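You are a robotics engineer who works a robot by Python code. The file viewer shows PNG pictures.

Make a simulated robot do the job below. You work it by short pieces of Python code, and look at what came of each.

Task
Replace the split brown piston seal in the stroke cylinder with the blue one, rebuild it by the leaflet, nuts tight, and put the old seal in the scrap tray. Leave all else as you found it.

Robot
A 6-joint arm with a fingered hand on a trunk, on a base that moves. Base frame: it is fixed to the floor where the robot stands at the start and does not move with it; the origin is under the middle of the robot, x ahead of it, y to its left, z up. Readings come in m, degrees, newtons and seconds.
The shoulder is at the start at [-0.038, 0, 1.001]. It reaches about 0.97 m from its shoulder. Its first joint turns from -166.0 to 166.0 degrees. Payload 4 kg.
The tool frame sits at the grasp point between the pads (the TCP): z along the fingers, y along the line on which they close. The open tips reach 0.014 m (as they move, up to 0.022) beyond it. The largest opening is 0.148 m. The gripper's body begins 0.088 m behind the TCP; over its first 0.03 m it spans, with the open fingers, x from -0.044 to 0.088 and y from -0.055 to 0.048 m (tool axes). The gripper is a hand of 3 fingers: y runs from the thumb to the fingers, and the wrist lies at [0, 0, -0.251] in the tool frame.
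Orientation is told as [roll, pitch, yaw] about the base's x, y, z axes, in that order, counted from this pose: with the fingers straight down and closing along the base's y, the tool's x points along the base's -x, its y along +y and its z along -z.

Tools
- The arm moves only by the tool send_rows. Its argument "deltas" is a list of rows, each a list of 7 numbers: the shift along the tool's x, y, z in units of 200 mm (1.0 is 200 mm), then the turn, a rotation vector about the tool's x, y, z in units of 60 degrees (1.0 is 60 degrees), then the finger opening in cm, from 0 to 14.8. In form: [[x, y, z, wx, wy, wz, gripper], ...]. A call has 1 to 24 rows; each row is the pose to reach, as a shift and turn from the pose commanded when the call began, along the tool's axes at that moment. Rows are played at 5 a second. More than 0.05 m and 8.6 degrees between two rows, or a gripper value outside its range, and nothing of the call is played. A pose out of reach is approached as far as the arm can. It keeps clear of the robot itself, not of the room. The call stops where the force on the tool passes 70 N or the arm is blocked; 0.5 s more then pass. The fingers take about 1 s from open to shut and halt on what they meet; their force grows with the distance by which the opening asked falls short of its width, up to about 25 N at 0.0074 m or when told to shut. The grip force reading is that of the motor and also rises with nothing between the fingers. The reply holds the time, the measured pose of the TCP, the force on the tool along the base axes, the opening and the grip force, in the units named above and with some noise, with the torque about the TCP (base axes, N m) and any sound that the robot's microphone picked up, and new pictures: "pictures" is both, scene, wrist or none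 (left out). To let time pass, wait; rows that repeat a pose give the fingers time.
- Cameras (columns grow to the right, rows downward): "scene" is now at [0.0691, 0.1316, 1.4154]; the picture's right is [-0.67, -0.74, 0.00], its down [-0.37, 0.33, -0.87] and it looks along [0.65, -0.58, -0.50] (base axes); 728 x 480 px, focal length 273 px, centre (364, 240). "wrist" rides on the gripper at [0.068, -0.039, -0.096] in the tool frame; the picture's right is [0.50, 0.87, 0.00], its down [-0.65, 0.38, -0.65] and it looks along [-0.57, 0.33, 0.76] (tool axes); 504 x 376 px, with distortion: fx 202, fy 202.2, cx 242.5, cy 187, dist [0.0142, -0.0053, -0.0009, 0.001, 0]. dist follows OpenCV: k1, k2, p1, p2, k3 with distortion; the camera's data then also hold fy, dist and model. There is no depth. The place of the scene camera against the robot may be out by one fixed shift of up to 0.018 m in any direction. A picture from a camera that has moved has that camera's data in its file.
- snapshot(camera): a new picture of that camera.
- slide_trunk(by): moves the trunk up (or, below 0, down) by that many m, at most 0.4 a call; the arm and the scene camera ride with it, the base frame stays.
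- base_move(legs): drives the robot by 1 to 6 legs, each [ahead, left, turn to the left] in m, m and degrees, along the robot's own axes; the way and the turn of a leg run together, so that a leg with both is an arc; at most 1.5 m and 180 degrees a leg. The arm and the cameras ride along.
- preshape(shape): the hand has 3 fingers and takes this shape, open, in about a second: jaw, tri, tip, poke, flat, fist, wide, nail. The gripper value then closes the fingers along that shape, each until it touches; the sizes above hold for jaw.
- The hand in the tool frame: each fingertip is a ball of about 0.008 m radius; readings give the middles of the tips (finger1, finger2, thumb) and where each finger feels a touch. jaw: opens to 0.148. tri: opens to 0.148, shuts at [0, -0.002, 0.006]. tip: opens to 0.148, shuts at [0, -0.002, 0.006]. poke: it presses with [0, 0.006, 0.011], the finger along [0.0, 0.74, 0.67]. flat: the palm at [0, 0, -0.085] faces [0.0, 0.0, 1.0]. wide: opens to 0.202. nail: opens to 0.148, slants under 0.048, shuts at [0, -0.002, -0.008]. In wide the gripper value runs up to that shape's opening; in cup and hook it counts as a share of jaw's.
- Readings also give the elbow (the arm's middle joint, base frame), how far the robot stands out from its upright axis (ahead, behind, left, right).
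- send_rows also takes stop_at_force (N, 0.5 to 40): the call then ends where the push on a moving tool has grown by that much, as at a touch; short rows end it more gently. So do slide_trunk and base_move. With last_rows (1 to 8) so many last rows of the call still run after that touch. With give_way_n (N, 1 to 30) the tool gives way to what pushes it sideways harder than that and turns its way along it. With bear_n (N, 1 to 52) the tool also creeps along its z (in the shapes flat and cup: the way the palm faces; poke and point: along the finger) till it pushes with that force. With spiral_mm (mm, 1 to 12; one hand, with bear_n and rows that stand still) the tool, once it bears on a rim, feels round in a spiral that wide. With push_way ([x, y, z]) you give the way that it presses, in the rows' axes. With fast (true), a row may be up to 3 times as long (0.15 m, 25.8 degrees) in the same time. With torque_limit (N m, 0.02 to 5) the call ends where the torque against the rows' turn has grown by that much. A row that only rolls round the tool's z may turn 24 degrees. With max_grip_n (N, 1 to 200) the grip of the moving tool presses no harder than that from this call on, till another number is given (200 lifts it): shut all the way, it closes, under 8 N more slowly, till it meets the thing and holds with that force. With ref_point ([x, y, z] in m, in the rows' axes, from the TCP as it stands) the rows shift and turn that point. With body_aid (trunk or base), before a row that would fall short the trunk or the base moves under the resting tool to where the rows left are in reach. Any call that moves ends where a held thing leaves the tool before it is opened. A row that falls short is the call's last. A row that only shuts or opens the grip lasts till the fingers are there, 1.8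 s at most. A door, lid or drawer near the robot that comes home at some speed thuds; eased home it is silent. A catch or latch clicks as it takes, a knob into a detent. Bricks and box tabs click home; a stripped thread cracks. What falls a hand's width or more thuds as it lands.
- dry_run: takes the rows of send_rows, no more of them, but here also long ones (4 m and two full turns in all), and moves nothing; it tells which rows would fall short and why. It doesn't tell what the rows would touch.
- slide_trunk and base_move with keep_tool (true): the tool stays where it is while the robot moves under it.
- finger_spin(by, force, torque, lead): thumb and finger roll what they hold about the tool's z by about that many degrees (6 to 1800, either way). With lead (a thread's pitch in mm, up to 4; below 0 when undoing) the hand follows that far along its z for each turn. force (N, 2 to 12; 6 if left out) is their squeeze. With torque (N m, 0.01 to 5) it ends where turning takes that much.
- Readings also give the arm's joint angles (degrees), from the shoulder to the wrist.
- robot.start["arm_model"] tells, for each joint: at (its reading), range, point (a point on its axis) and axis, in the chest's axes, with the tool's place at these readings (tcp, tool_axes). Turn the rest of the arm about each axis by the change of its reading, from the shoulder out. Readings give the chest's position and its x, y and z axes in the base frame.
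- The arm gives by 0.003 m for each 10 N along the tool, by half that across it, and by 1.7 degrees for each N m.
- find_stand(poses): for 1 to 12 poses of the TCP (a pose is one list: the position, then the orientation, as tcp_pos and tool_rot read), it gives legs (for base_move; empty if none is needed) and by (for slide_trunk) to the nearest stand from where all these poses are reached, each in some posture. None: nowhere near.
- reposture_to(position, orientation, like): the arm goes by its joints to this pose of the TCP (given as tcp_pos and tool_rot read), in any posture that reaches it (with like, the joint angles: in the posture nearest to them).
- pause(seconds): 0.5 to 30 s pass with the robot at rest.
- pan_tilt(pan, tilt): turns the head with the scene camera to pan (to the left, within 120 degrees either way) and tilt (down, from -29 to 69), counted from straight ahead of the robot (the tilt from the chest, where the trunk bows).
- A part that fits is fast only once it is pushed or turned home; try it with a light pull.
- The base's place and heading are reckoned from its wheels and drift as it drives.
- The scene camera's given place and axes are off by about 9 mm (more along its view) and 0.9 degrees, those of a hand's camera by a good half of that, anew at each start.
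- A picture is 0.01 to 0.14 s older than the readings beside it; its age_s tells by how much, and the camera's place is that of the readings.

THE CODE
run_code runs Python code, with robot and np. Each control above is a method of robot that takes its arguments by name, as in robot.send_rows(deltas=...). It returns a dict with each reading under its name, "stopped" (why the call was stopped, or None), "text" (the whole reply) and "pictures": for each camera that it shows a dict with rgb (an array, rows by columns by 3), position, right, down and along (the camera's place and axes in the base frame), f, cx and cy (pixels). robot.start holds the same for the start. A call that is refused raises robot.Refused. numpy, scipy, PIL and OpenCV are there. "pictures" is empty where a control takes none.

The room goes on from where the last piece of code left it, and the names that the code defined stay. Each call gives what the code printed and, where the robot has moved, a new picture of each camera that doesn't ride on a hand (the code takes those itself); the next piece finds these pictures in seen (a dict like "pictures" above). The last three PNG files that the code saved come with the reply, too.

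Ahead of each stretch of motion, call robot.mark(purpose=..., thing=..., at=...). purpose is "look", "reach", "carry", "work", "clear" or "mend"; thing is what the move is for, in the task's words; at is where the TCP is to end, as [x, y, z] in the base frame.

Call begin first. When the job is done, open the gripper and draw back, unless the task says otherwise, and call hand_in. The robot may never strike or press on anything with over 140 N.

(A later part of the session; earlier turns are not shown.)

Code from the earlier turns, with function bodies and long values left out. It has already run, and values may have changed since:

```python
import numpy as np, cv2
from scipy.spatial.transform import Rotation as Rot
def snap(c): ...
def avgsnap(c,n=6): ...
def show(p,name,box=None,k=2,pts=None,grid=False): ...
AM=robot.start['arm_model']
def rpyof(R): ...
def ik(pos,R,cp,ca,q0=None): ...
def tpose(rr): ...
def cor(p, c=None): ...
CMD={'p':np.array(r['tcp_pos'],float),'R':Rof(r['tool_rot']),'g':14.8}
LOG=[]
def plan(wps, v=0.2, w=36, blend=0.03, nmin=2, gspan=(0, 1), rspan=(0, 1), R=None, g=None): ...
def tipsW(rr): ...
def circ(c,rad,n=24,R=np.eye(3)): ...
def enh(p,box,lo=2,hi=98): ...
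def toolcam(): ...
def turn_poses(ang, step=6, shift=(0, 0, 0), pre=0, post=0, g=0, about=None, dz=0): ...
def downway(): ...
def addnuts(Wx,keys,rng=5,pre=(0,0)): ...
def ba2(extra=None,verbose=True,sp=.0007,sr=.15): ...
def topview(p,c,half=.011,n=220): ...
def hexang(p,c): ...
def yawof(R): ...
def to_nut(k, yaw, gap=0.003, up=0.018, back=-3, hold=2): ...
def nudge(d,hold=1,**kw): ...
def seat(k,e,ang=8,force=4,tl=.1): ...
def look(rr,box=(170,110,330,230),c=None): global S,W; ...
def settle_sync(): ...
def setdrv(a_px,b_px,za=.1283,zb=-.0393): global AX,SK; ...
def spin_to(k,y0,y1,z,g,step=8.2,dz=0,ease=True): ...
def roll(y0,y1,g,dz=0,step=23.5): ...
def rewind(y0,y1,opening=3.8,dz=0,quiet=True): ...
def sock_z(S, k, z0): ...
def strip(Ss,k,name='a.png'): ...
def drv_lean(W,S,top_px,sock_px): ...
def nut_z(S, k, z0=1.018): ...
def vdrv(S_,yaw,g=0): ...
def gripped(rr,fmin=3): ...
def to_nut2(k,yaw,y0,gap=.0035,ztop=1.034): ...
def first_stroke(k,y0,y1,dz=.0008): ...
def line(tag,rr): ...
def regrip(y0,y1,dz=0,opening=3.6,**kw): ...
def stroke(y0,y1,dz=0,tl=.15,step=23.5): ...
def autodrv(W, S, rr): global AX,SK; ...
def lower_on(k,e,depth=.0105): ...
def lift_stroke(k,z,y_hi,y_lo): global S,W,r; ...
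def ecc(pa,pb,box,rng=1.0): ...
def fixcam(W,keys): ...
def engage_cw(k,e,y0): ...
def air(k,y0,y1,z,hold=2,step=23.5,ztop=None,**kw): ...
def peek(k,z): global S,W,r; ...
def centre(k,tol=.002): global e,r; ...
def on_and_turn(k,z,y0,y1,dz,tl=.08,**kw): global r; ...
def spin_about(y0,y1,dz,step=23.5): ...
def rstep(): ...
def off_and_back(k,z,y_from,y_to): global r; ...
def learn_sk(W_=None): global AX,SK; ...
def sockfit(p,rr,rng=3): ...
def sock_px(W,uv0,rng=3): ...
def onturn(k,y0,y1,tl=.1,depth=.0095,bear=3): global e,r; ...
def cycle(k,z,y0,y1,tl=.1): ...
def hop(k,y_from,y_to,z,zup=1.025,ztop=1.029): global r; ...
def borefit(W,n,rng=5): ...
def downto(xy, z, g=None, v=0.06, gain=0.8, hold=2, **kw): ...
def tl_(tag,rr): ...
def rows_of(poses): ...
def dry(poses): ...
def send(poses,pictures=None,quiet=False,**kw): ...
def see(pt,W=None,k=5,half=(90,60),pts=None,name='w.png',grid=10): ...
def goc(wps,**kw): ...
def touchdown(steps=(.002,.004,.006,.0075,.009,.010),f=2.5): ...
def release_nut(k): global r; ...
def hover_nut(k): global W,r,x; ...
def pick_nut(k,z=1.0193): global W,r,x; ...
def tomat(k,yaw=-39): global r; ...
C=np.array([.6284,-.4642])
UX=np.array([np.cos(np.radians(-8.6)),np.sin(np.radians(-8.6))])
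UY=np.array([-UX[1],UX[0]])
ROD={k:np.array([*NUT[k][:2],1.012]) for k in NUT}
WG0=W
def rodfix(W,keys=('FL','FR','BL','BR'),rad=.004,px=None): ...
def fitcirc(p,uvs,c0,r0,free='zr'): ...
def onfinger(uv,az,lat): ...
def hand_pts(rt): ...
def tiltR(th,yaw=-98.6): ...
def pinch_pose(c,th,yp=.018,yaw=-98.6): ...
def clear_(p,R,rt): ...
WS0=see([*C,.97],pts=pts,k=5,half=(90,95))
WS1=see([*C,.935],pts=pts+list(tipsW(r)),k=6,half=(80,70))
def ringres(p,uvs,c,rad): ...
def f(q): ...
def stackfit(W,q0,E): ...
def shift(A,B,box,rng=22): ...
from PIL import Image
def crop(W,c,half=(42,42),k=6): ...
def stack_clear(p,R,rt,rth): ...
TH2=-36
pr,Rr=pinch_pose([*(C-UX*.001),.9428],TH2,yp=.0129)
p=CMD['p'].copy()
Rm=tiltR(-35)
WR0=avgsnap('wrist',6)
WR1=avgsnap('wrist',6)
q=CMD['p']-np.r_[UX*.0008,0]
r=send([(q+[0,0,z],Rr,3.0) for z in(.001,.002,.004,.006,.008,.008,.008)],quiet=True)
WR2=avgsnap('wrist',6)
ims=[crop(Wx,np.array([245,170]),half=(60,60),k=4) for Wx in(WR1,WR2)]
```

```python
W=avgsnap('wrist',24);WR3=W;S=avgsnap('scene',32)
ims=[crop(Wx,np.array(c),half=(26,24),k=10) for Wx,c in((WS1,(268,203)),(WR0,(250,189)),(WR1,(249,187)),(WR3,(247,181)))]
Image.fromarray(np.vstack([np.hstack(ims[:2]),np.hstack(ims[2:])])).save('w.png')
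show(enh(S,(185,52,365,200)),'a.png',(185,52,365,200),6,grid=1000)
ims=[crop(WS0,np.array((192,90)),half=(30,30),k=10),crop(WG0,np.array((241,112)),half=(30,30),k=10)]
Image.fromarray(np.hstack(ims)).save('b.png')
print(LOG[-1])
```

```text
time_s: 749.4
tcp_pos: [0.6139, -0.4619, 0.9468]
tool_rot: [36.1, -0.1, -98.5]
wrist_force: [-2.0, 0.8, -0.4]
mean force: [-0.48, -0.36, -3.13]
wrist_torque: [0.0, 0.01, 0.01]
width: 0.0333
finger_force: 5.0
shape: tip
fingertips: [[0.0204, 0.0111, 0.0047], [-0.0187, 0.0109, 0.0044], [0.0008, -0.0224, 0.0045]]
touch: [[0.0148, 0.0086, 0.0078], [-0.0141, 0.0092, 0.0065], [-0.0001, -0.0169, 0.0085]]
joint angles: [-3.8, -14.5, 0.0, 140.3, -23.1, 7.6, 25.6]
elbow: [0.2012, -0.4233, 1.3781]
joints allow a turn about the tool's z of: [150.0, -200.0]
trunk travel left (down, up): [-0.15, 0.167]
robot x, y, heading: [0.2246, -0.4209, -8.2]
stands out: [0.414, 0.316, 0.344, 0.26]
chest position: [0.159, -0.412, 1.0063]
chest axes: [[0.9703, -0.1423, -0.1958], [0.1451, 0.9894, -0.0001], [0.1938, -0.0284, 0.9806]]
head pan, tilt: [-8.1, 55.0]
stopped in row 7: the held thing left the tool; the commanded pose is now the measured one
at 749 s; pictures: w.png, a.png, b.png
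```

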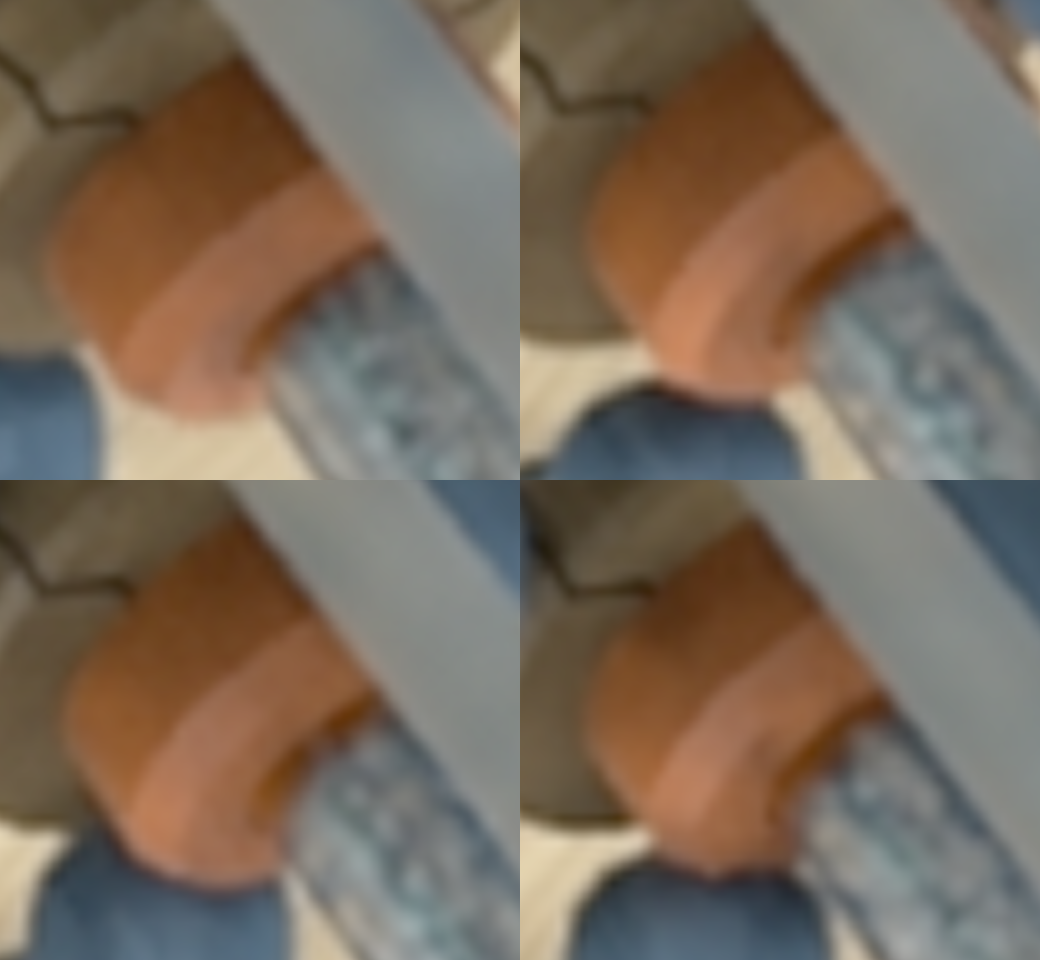

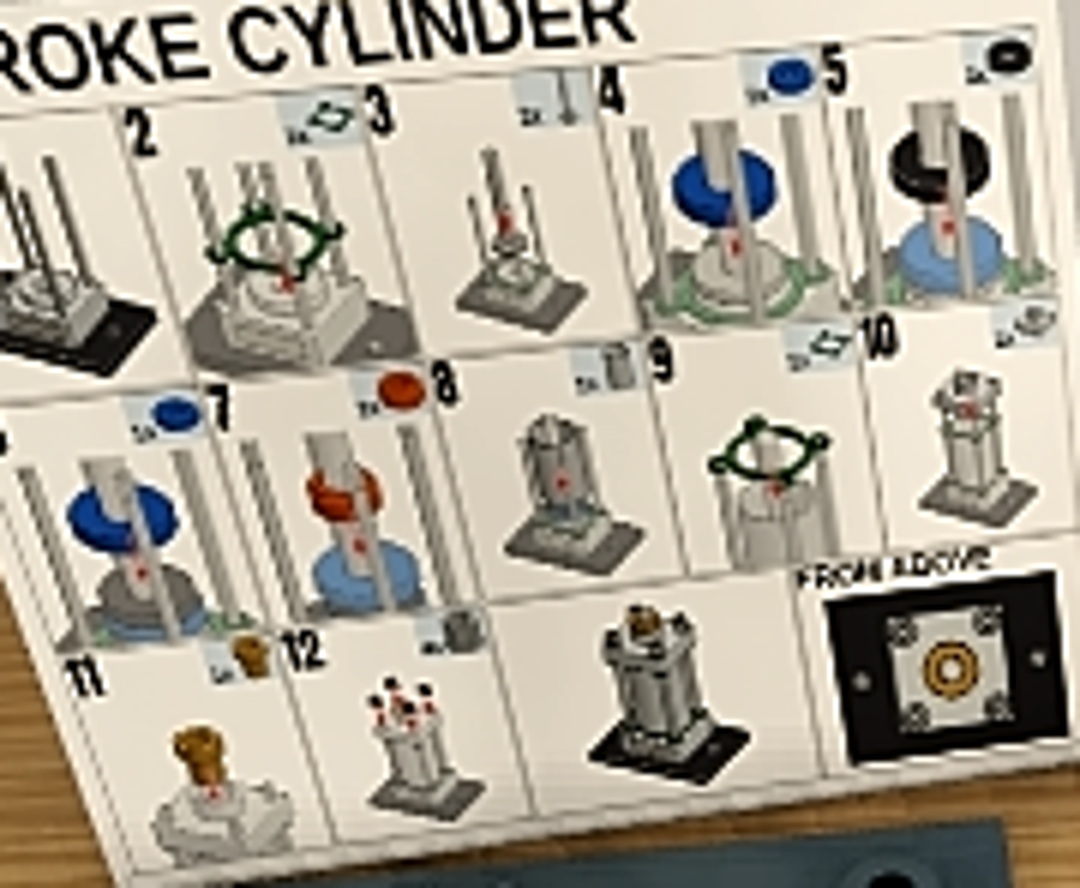

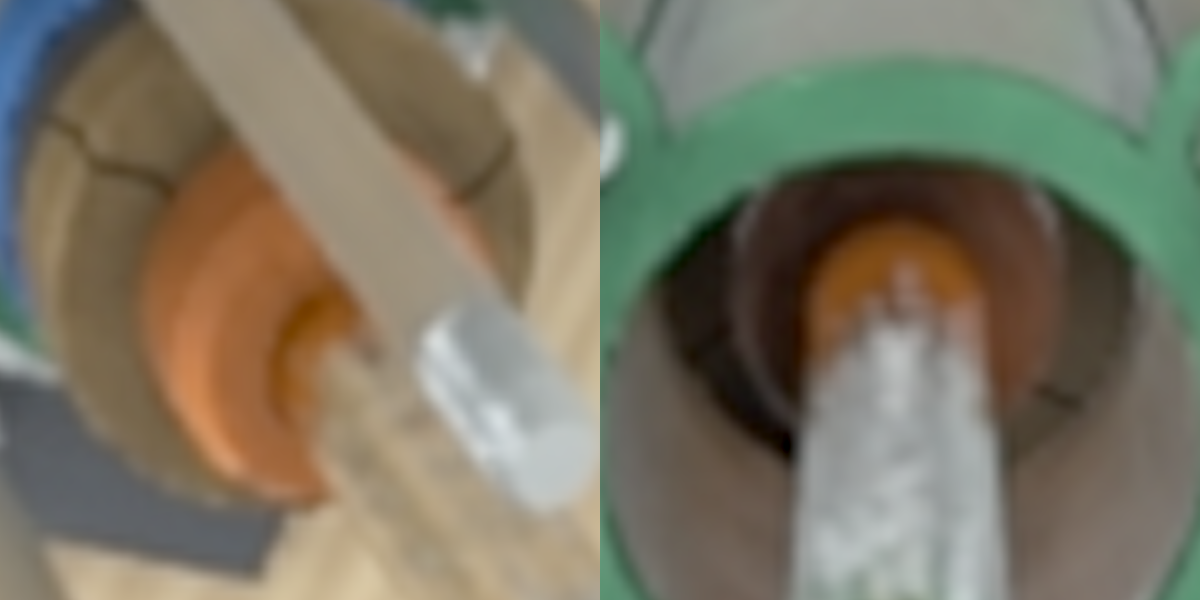

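```python
print(robot.start['arm_model'])
def syr_pose(a,th,c,yp=.017,zp=.005):
    a=np.r_[a,0];e3=np.array([0,0,1.]);t=np.radians(th);z=np.sin(t)*a-np.cos(t)*e3;y=-(np.cos(t)*a+np.sin(t)*e3);R=np.c_[np.cross(y,z),y,z]
    return np.array(c)-R@np.array([0,yp,zp]),R
for nm,a in(('front',UX),('right',UY),('left',-UY)):
    p,R=syr_pose(a,85,[*C,.9315]);rp=rpyof(R);print(nm,p,rp)
    print(robot.find_stand(poses=[[*map(float,p),*map(float,rp)],[*map(float,p-np.r_[a,0]*.06),*map(float,rp)]])['text'])
```

```text
{'at': [44.12, 4.48, 0.0, 79.36, 7.88, 87.99, -133.85], 'range': [[-164.0, 164.0], [-84.0, 118.0], [0.0, 0.0], [2.0, 147.0], [-164.0, 164.0], [-115.0, 115.0], [-172.0, 172.0]], 'point': [[0.03, 0.0, -0.1675], [0.03, 0.0, 0.0], [0.0363, -0.0061, 0.112], [0.0782, -0.0467, 0.3703], [0.1542, -0.1204, 0.42], [0.3219, -0.2831, 0.4452], [0.3357, -0.2831, 0.3766]], 'axis': [[0.0, 0.0, -1.0], [0.6962, 0.7178, 0.0], [0.0, 0.0, 0.0], [0.6962, 0.7178, 0.0], [0.7137, -0.6922, 0.1074], [0.6791, 0.7213, 0.1362], [0.1968, -0.0001, -0.9804]], 'slides': [False, False, False, False, False, False, False], 'tcp': [0.3712, -0.2831, 0.1994], 'tool_axes': [[-0.9804, -0.0002, -0.1968], [-0.0002, 1.0, -0.0001], [0.1968, -0.0001, -0.9804]]}
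front [ 0.6249 -0.4637  0.9489] [-85.    0.   81.4]
legs: [[-0.15, -0.075, 0.0]]
by: 0.0
right [ 0.6279 -0.4677  0.9489] [-85.    0.  171.4]
legs: []
by: 0.0
left [ 0.6289 -0.4607  0.9489] [-85.    0.   -8.6]
legs: []
by: 0.0
at 749 s; pictures: scene
```

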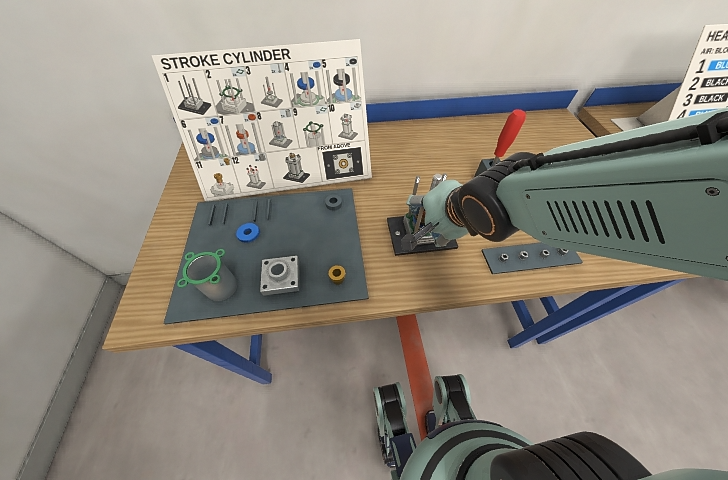

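```python
cp,ca=np.array(r['chest position']),r['chest axes']
def joints_world(q):
    T=np.eye(4);out=[];Cm=np.array(ca).T
    for i in range(7):
        pt=np.array(AM['point'][i]);out.append(Cm@(T[:3,:3]@pt+T[:3,3])+cp);ax=np.array(AM['axis'][i])
        if np.linalg.norm(ax)>0:
            Rm=Rot.from_rotvec(ax/np.linalg.norm(ax)*np.radians(q[i]-AM['at'][i])).as_matrix();D=np.eye(4);D[:3,:3]=Rm;D[:3,3]=pt-Rm@pt;T=T@D
    return np.array(out)
print(joints_world(r['joint angles'])[3:].round(3))
rng_=np.random.default_rng(0)
for nm,a in(('right',UY),('left',-UY)):
    p,R=syr_pose(a,85,[*C,.9315]);sol={}
    for i in range(40):
        q0=np.array([rng_.uniform(-60,60),rng_.uniform(-20,50),0,rng_.uniform(60,140),rng_.uniform(-160,160),rng_.uniform(-110,110),rng_.uniform(-170,170)])
        q,e1,e2=ik(p,R,cp,ca,q0)
        if e1<.002 and e2<1: sol[tuple(q)]=1
    for q in sol: print(nm,np.array(q),joints_world(q)[[3,5,6]].round(3).tolist())
```

```text
[[ 0.204 -0.422  1.376]
 [ 0.307 -0.43   1.321]
 [ 0.467 -0.441  1.149]
 [ 0.508 -0.447  1.093]]
right [  28.   34.    0.  104. -114. -104. -154.] [[0.434, -0.567, 1.242], [0.594, -0.713, 0.971], [0.604, -0.644, 0.965]]
right [ 28.  34.   0. 104.  66. 104.  26.] [[0.434, -0.567, 1.242], [0.594, -0.713, 0.971], [0.604, -0.644, 0.965]]
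left [-31.  36.   0. 100. -63. 107. -27.] [[0.47, -0.327, 1.233], [0.669, -0.217, 0.971], [0.658, -0.286, 0.964]]
left [ -31.   36.    0.  100.  117. -107.  153.] [[0.47, -0.327, 1.233], [0.669, -0.217, 0.971], [0.658, -0.286, 0.965]]
at 749 s; pictures: none, as the robot has not moved
```

```python
ps_,Rs=syr_pose(UY,85,[*C,.9315])
robot.mark(purpose='reach',thing='piston: thumb on the rod, fingers on the split seal',at=ps_.tolist())
CMD['R']=Rr;p=CMD['p'].copy()
up=[(p,Rr,4.0),(p+[-.001,0,.003],Rr,5.5)]+[(p+[-.002,0,z],Rr,6.5) for z in(.012,.03,.055,.085,.115)]
print(dry(up))
r=send(up,quiet=True);tl_('up',r)
WP0=see([*C,.97],pts=circ([*C,.9355],.0237)+circ([*C,1.032],.005,8),k=5,half=(90,95))
ps=plan([CMD['p']+[0,0,.03],ps_+[0,-.005,.15]],R=Rs,g=12,v=.15,w=36,blend=.02,rspan=(.1,1))
print(len(ps),dry(ps));print(dry(ps+[(ps_+[0,0,z],Rs,12) for z in(.1,.05,0)]))
q=r['joint angles']
for pp,RR,_ in ps[2::3]+[ps[-1]]:
    q,e1,e2=ik(pp,RR,cp,ca,q);print(q,e1,joints_world(q)[[5]].round(3))
```

```text
every row is in reach
fingertips at the last pose, as now bent (base frame): [[0.627, -0.445, 1.064], [0.621, -0.483, 1.064], [0.597, -0.461, 1.045]]
up None p [0.6107, -0.4603, 1.0625] yaw -98.5 F [0.4, 0.1, -0.2] w 0.0652 gf 0.0 
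  tips [[0.0349, 0.0201, 0.0056], [-0.0339, 0.0203, 0.0058], [-0.0008, -0.0413, 0.0057]] 
  touch None []
29 every row is in reach
fingertips at the last pose, as now bent (base frame): [[0.663, -0.475, 1.078], [0.595, -0.464, 1.078], [0.629, -0.464, 1.139]]
every row is in reach
fingertips at the last pose, as now bent (base frame): [[0.663, -0.47, 0.928], [0.595, -0.459, 0.928], [0.629, -0.459, 0.989]]
[ -4. -25.   0. 128.  -7.  30.   9.] 0.0 [[ 0.466 -0.441  1.266]]
[ -4. -25.   0. 126.  -4.  32.   7.] 0.0 [[ 0.469 -0.442  1.277]]
[  5. -18.   0. 115.  15.  51.   1.] 0.0 [[ 0.514 -0.488  1.305]]
[ 13. -10.   0. 106.  26.  69.   4.] 0.0 [[ 0.553 -0.543  1.309]]
[19. -1.  0. 98. 36. 84. 10.] 0.0 [[ 0.59  -0.6    1.294]]
[24.  6.  0. 94. 45. 96. 19.] 0.0 [[ 0.606 -0.652  1.264]]
[ 27.  13.   0.  94.  55. 105.  29.] 0.0 [[ 0.614 -0.691  1.206]]
[ 29.  17.   0.  97.  64. 110.  38.] 0.0 [[ 0.606 -0.711  1.155]]
[ 30.  19.   0. 100.  69. 112.  43.] 0.0 [[ 0.596 -0.718  1.123]]
[ 31.  19.   0. 101.  70. 112.  44.] 0.0 [[ 0.588 -0.723  1.118]]
at 752 s; pictures: scene, w.png
```

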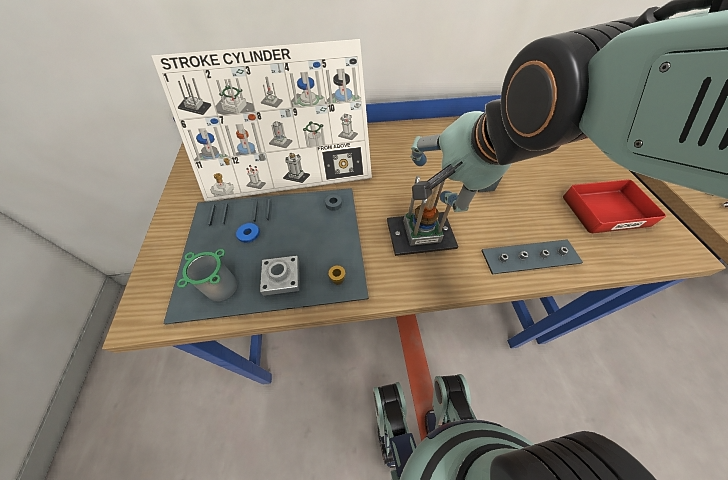

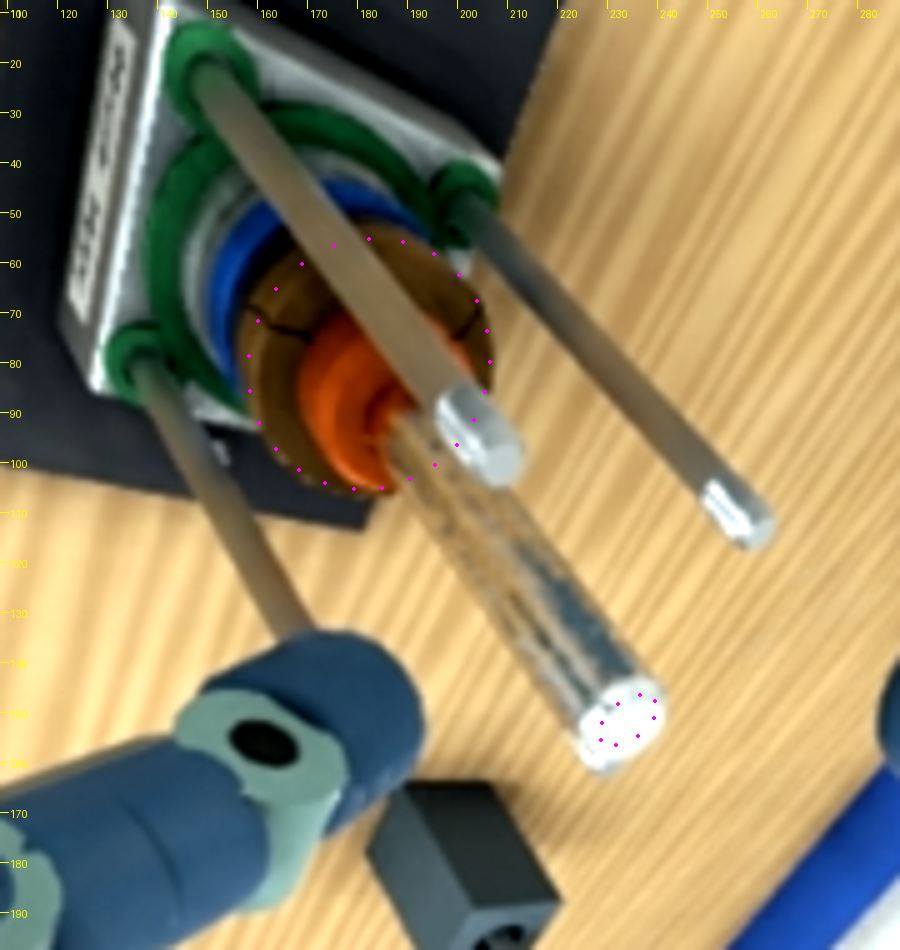

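```python
kw=dict(R=Rs,g=6.5,v=.15,w=40,blend=.02,rspan=(.08,1));wps=[CMD['p']+[0,0,.03],ps_+[0,-.003,.135]]
ps=plan(wps,**kw);cl=[clear_(pp,RR,41) for pp,RR,_ in ps];print(len(ps),{k:min(c[k][0] for c in cl) for k in cl[0]})
assert min(min(v[0] for v in c.values()) for c in cl)>5
r=goc(wps,**kw);tl_('level',r);print(r['tool_rot'],r['joint angles']);assert not r['stopped']
r=robot.preshape(shape='wide');CMD['g']=20.2;LAST=r;tl_('wide',r)
W=avgsnap('wrist',6);show(cor(W),'w.png',(0,0,504,376),2,grid=50,pts=circ([*C,1.032],.005,8)+circ([*C,.9355],.0237)+sum([circ(ROD[j],.004,8) for j in ROD],[]))
```

```text
26 {'FL': 26.9, 'FR': 26.7, 'BR': 39.8, 'BL': 48.1, 'piston': 27.1, 'block': 125.5, 'plate': 151.0}
level None p [0.6277, -0.4712, 1.0844] yaw 171.4 F [-0.1, -0.6, -0.5] w 0.0653 gf 0.1 
  tips [[0.0349, 0.0201, 0.0056], [-0.0339, 0.0203, 0.0058], [-0.0008, -0.0413, 0.0057]] 
  touch None []
[-85.0, -0.1, 171.4] [30.3, 20.0, 0.0, 101.8, 69.5, 111.5, 41.9]
wide None p [0.6277, -0.4711, 1.0845] yaw 171.5 F [-0.4, -0.1, 0.0] w 0.1691 gf 0.1 
  tips [[0.095, 0.0543, -0.0113], [-0.0943, 0.0546, -0.0117], [0.0, -0.1037, -0.0077]] 
  touch None []
at 759 s; pictures: scene, w.png
```

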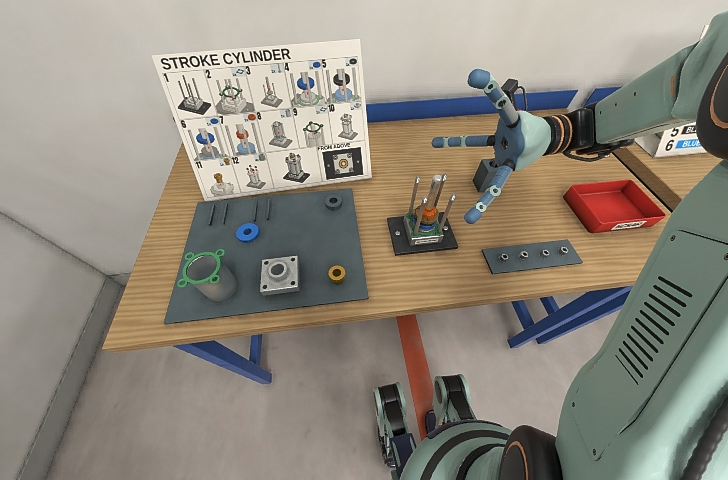

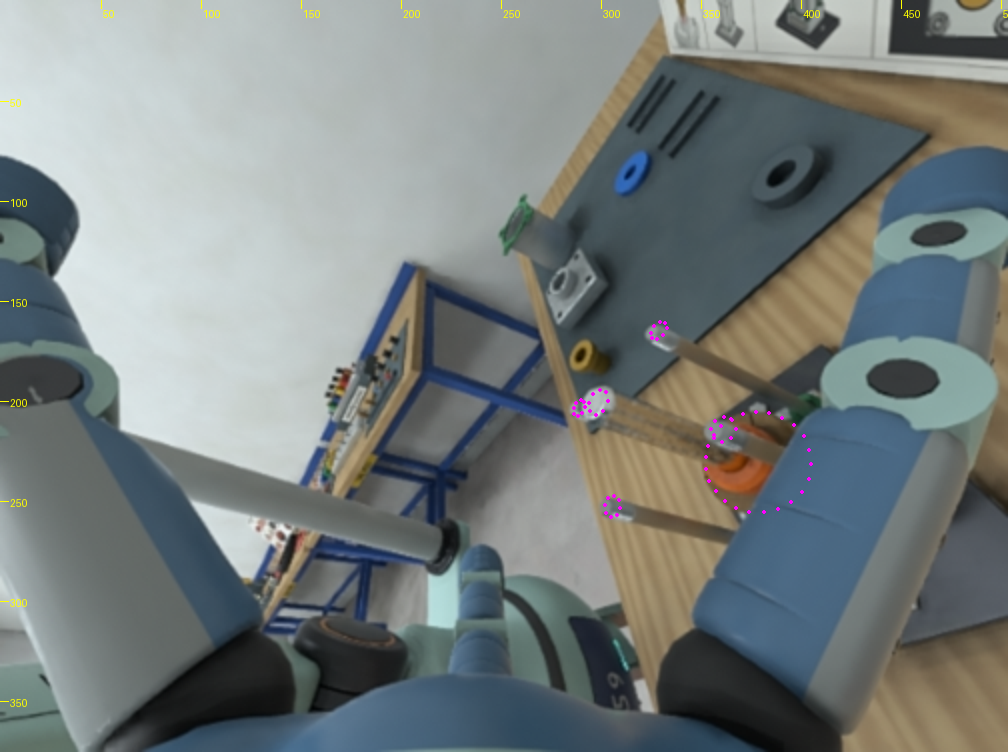

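```python
r=goc([ps_+[0,0,.03]],v=.1);tl_('mid',r);assert not r['stopped'] and np.abs(r['wrist_force']).max()<3
r=send([(ps_+[0,0,z],Rs,20.2) for z in(.025,.02,.015,.01,.005,.001,0,0,0)],stop_at_force=5,quiet=True);tl_('down',r);print(r['tool_rot'],r['joint angles'],tpose(r)[0]-ps_,tipsW(r))
pts=circ([*C,1.032],.005,8)+circ([*C,.9355],.0237)+circ([*C,.9278],.0237)+sum([circ(ROD[j],.004,8) for j in ROD],[])
W=avgsnap('wrist',8);WY0=W;show(cor(W),'w.png',(0,0,504,376),2,grid=50,pts=pts)
S=avgsnap('scene',12);b=(385,140,520,275);show(cor(enh(S,b)),'a.png',b,7,grid=10,pts=list(tipsW(r)))
```

```text
mid None p [0.6282, -0.4689, 0.9772] yaw 171.5 F [-0.7, -0.5, -0.1] w 0.202 gf 0.0 
  tips [[0.096, 0.055, -0.0122], [-0.0946, 0.0552, -0.0117], [-0.0003, -0.1094, -0.0139]] 
  touch None []
down None p [0.6284, -0.4698, 0.9483] yaw 171.5 F [0.04, 0.49, 0.31] w 0.202 gf 0.1 
  tips [[0.096, 0.055, -0.0122], [-0.0946, 0.0552, -0.0117], [-0.0003, -0.1094, -0.0139]] 
  touch None []
[-84.9, 0.0, 171.5] [28.5, 33.9, 0.0, 104.4, 65.8, 103.9, 26.3] [ 0.0005 -0.0021 -0.0006] [array([ 0.7208, -0.5008,  0.8946]), array([ 0.5324, -0.4722,  0.8944]), array([ 0.6275, -0.4738,  1.0585])]
at 763 s; pictures: scene, w.png, a.png
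```

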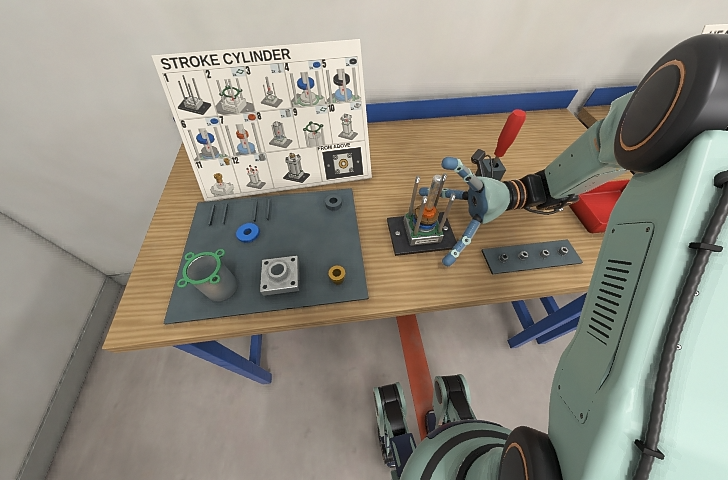

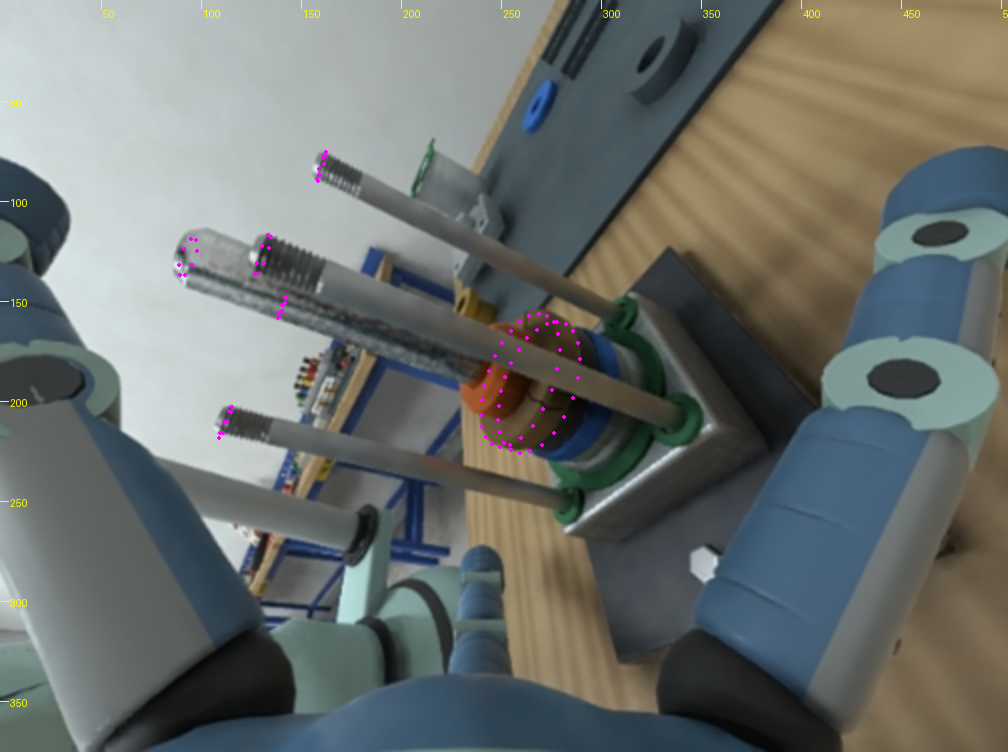

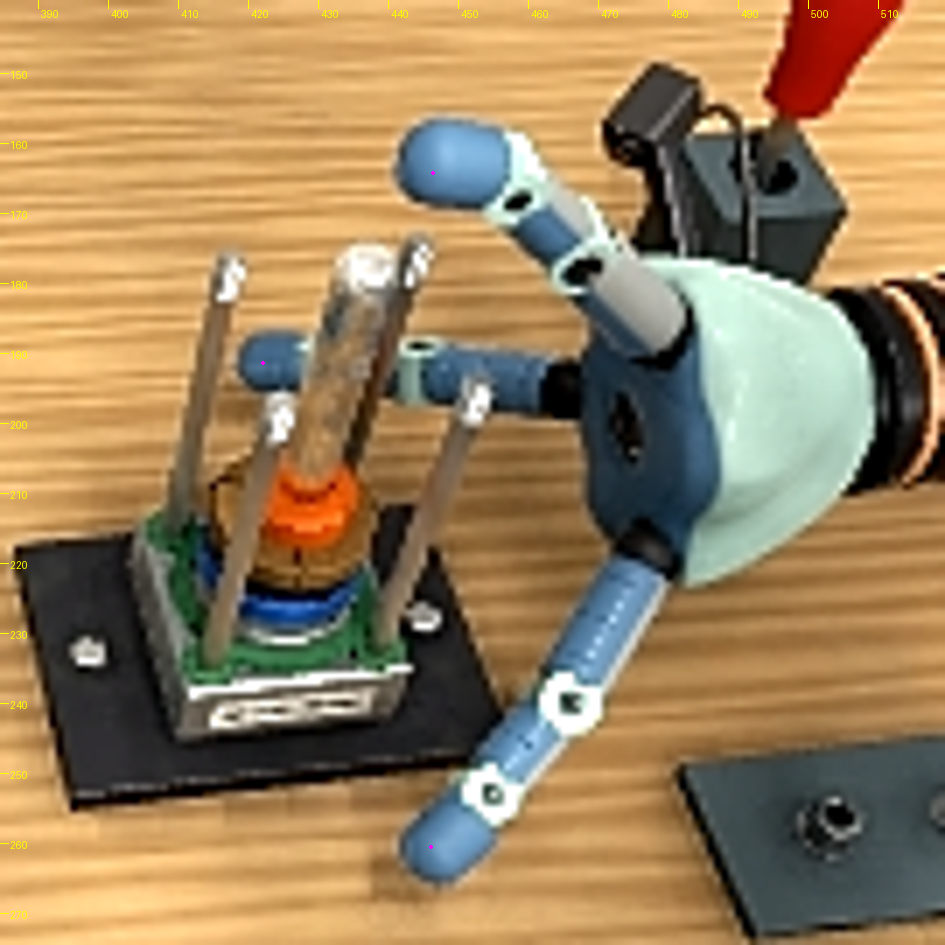

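```python
robot.mark(purpose='work',thing='red ring: push the rod down with the thumb, the seal up with the fingers',at=ps_.tolist())
q=CMD['p'].copy()
r=send([(q,Rs,18.0),(q,Rs,15.0),(q,Rs,15.0)],max_grip_n=3,quiet=True);tl_('thumb',r);print(r['wrist_force'],tipsW(r))
W=avgsnap('wrist',8);WY1=W;show(cor(W),'w.png',(0,0,504,376),2,grid=50,pts=pts)
S=avgsnap('scene',12);b=(385,140,520,275);show(cor(enh(S,b)),'a.png',b,7,grid=10,pts=list(tipsW(r)))
```

```text
thumb None p [0.628, -0.4678, 0.9491] yaw 171.5 F [0.1, -0.18, 2.5] w 0.1578 gf 3.4 
  tips [[0.074, 0.0428, 0.0035], [-0.0727, 0.0423, 0.0046], [-0.0003, -0.0895, 0.0019]] 
  touch [None, None, [0.0004, -0.0813, -0.0079]] []
[0.3, 0.7, 3.4] [array([ 0.7012, -0.479 ,  0.9062]), array([ 0.5562, -0.4562,  0.9066]), array([ 0.6291, -0.4582,  1.0381])]
at 774 s; pictures: scene, w.png, a.png
```

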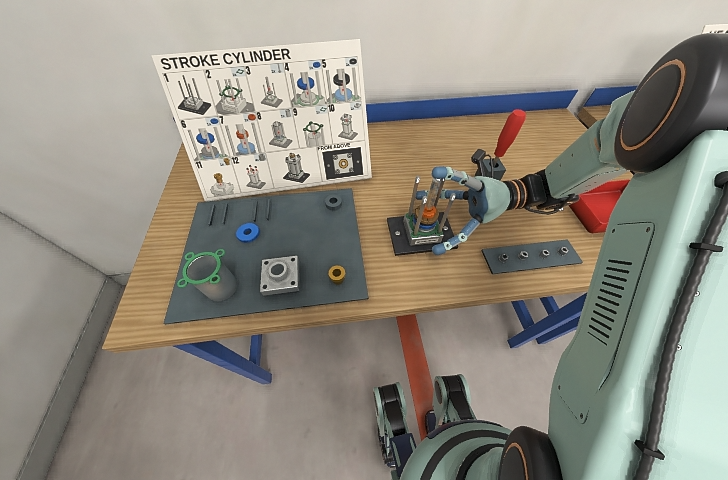

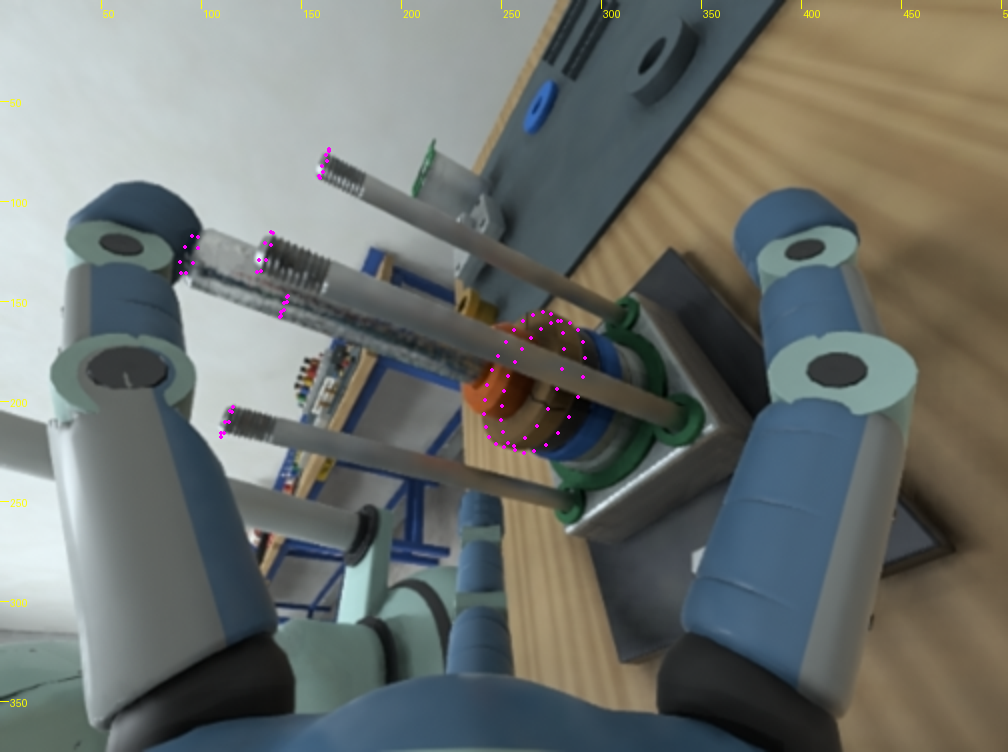

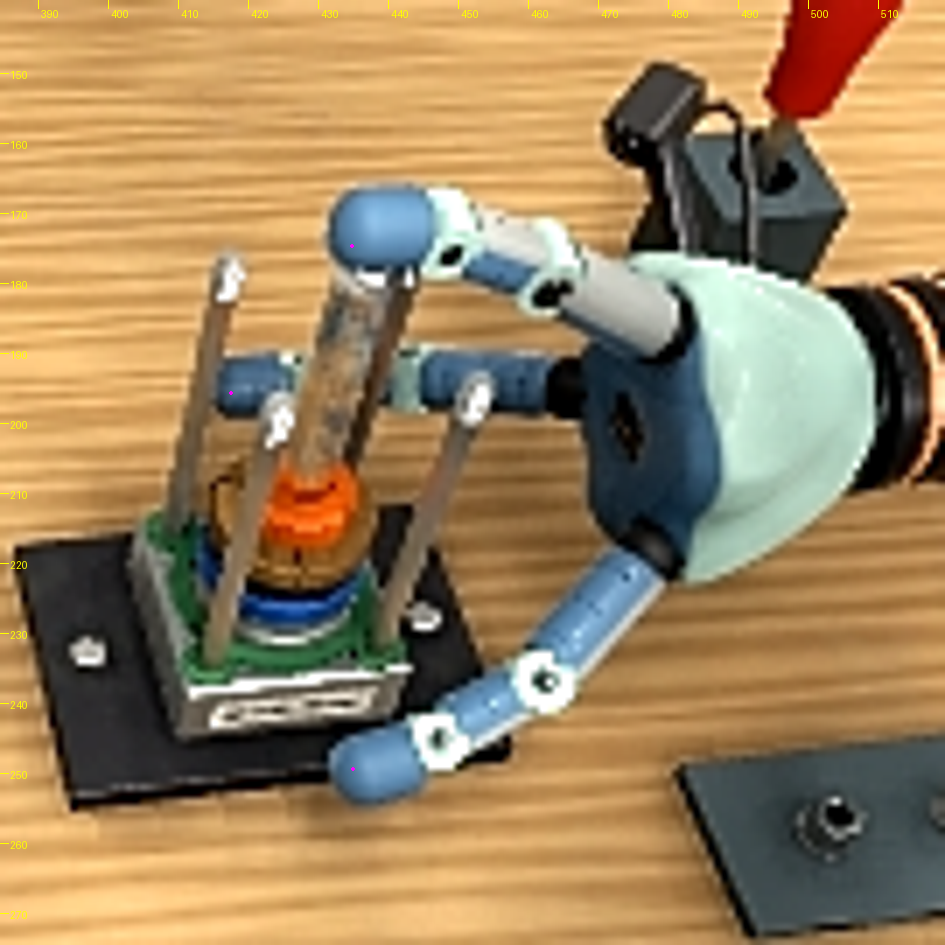

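```python
r=send([(q,Rs,4.0),(q,Rs,4.0),(q,Rs,4.0)],max_grip_n=4,quiet=True);tl_('pinch',r);print(r['wrist_force'],tipsW(r))
W=avgsnap('wrist',8);WY2=W;show(cor(W),'w.png',(0,0,504,376),2,grid=50,pts=pts)
S=avgsnap('scene',12);b=(385,140,520,275);show(cor(enh(S,b)),'a.png',b,7,grid=10,pts=list(tipsW(r)))
```

```text
pinch None p [0.628, -0.4678, 0.9494] yaw 171.5 F [0.13, -0.26, 4.33] w 0.1486 gf 3.6 
  tips [[0.0723, 0.0415, 0.0038], [-0.0717, 0.0418, 0.0048], [0.0001, -0.0889, 0.0009]] 
  touch [None, None, [0.0, -0.0818, -0.0075]] []
[-0.5, -0.4, 4.4] [array([ 0.6995, -0.4783,  0.9077]), array([ 0.5573, -0.4561,  0.9073]), array([ 0.6294, -0.4593,  1.0379])]
at 786 s; pictures: scene, w.png, a.png
```

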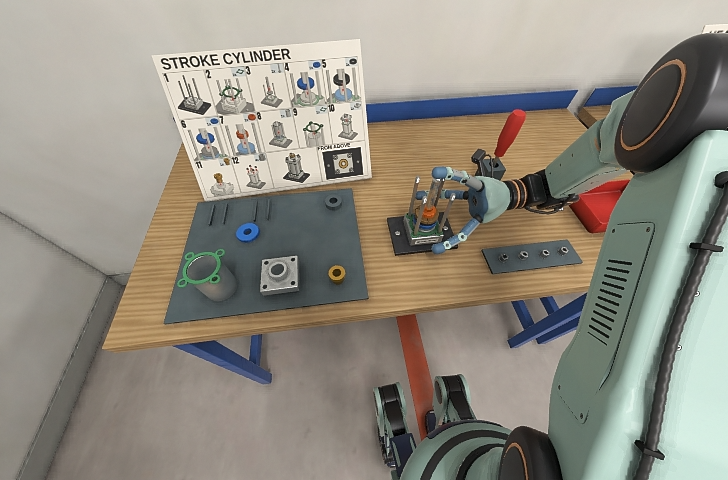

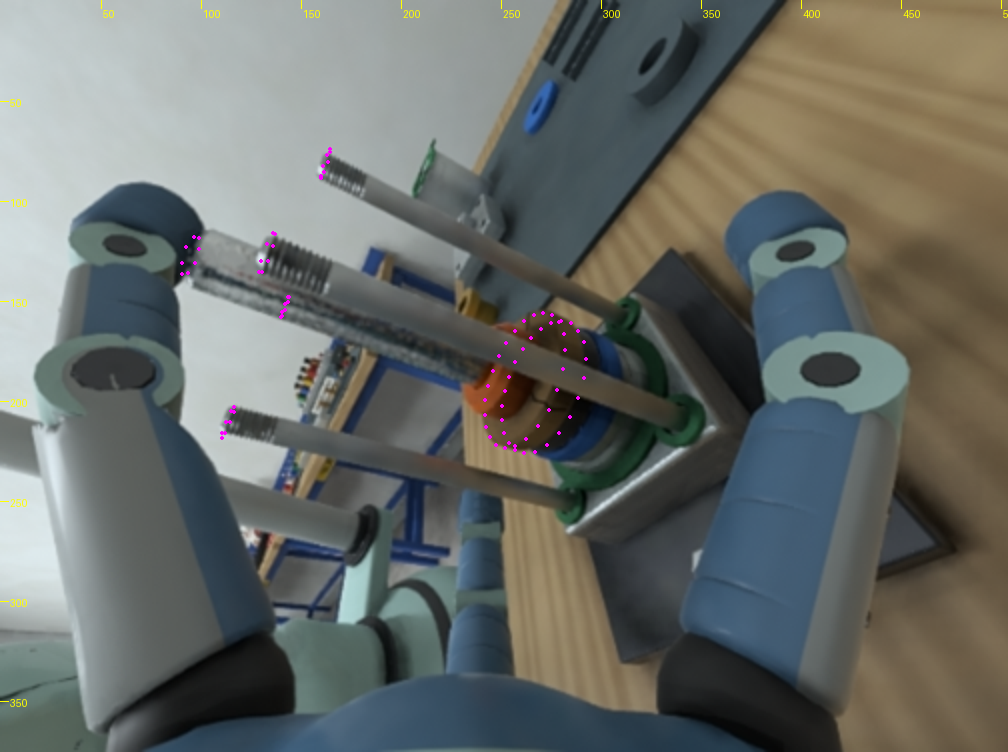

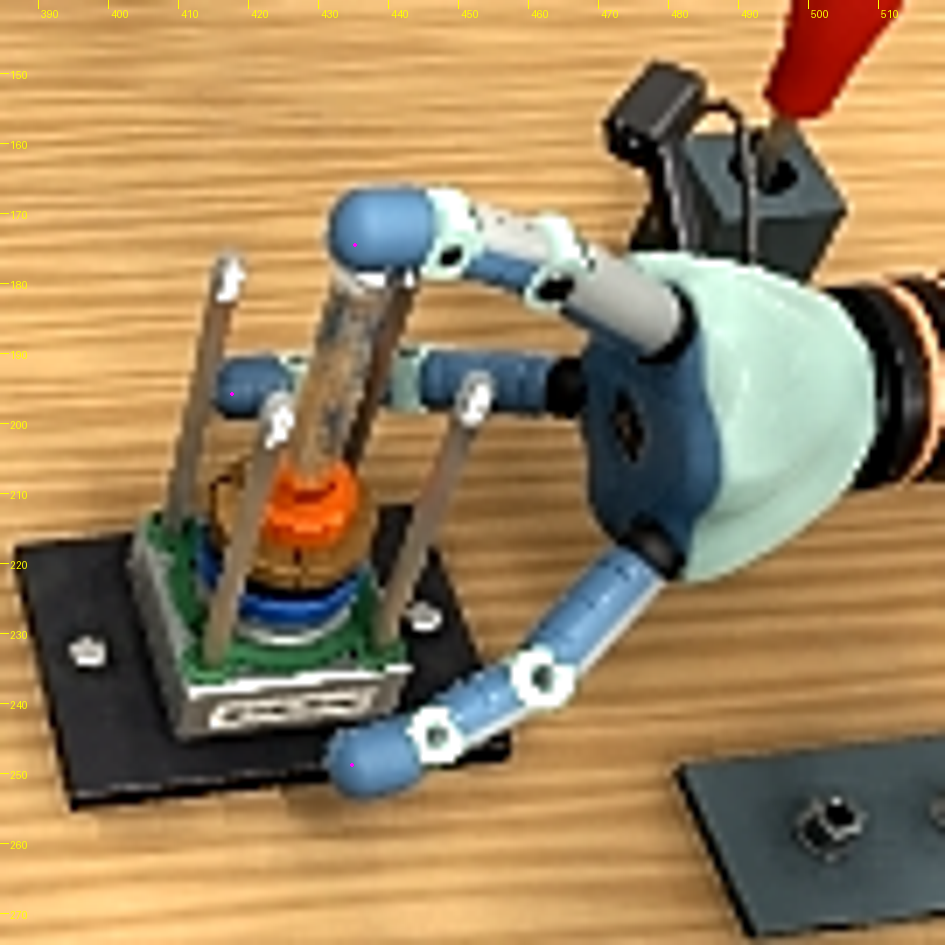

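```python
r=send([(q,Rs,4.0),(q,Rs,4.0),(q,Rs,4.0)],max_grip_n=10,quiet=True);tl_('pinch',r);print(r['wrist_force'],tipsW(r))
W=snap('wrist') if False else avgsnap('wrist',3);WY3=W;show(cor(W),'w.png',(0,0,504,376),2,grid=50,pts=pts)
```

```text
pinch None p [0.6277, -0.4702, 0.9531] yaw 171.4 F [0.38, -1.84, 10.22] w 0.1395 gf 9.8 
  tips [[0.0521, 0.0312, 0.011], [-0.0518, 0.03, 0.011], [0.0006, -0.0865, 0.004]] 
  touch [None, None, [-0.0002, -0.0791, -0.0068]] []
[0.9, -4.1, 15.2] [array([ 0.6804, -0.4696,  0.921 ]), array([ 0.5777, -0.4539,  0.9224]), array([ 0.6301, -0.4597,  1.039 ])]
at 790 s; pictures: scene, w.png
```

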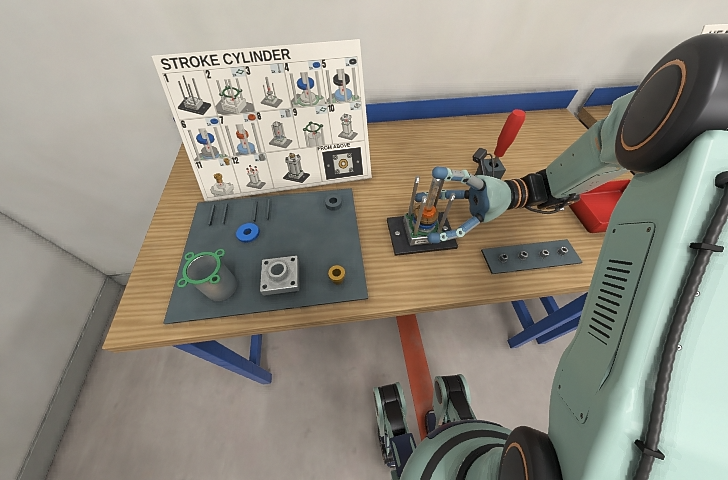

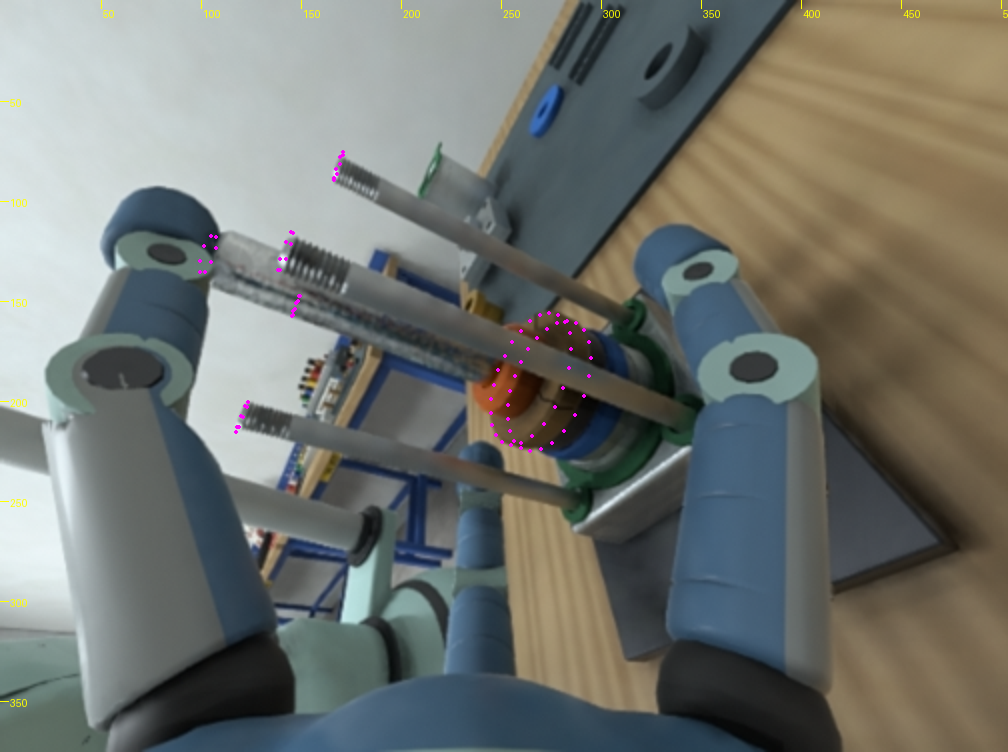

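```python
q=CMD['p']+np.r_[-UY*.003,-.002]
r=send([(q,Rs,4.0)]*4,max_grip_n=15,quiet=True);tl_('pinch',r);print(r['wrist_force'],r['tool_rot'],tipsW(r))
W=avgsnap('wrist',2);WY4=W;show(cor(W),'w.png',(0,0,504,376),2,grid=50,pts=pts)
```

```text
pinch None p [0.6262, -0.472, 0.9538] yaw 171.4 F [2.14, -0.88, 21.83] w 0.1329 gf 15.1 
  tips [[0.0436, 0.0259, 0.0121], [-0.0438, 0.0251, 0.012], [0.0004, -0.0869, 0.003]] 
  touch [None, None, [0.0, -0.0788, -0.0045]] []
[2.5, -0.2, 23.0] [-85.3, -0.2, 171.4] [array([ 0.6707, -0.4687,  0.9268]), array([ 0.5843, -0.4556,  0.928 ]), array([ 0.6284, -0.4621,  1.0402])]
at 794 s; pictures: scene, w.png
```

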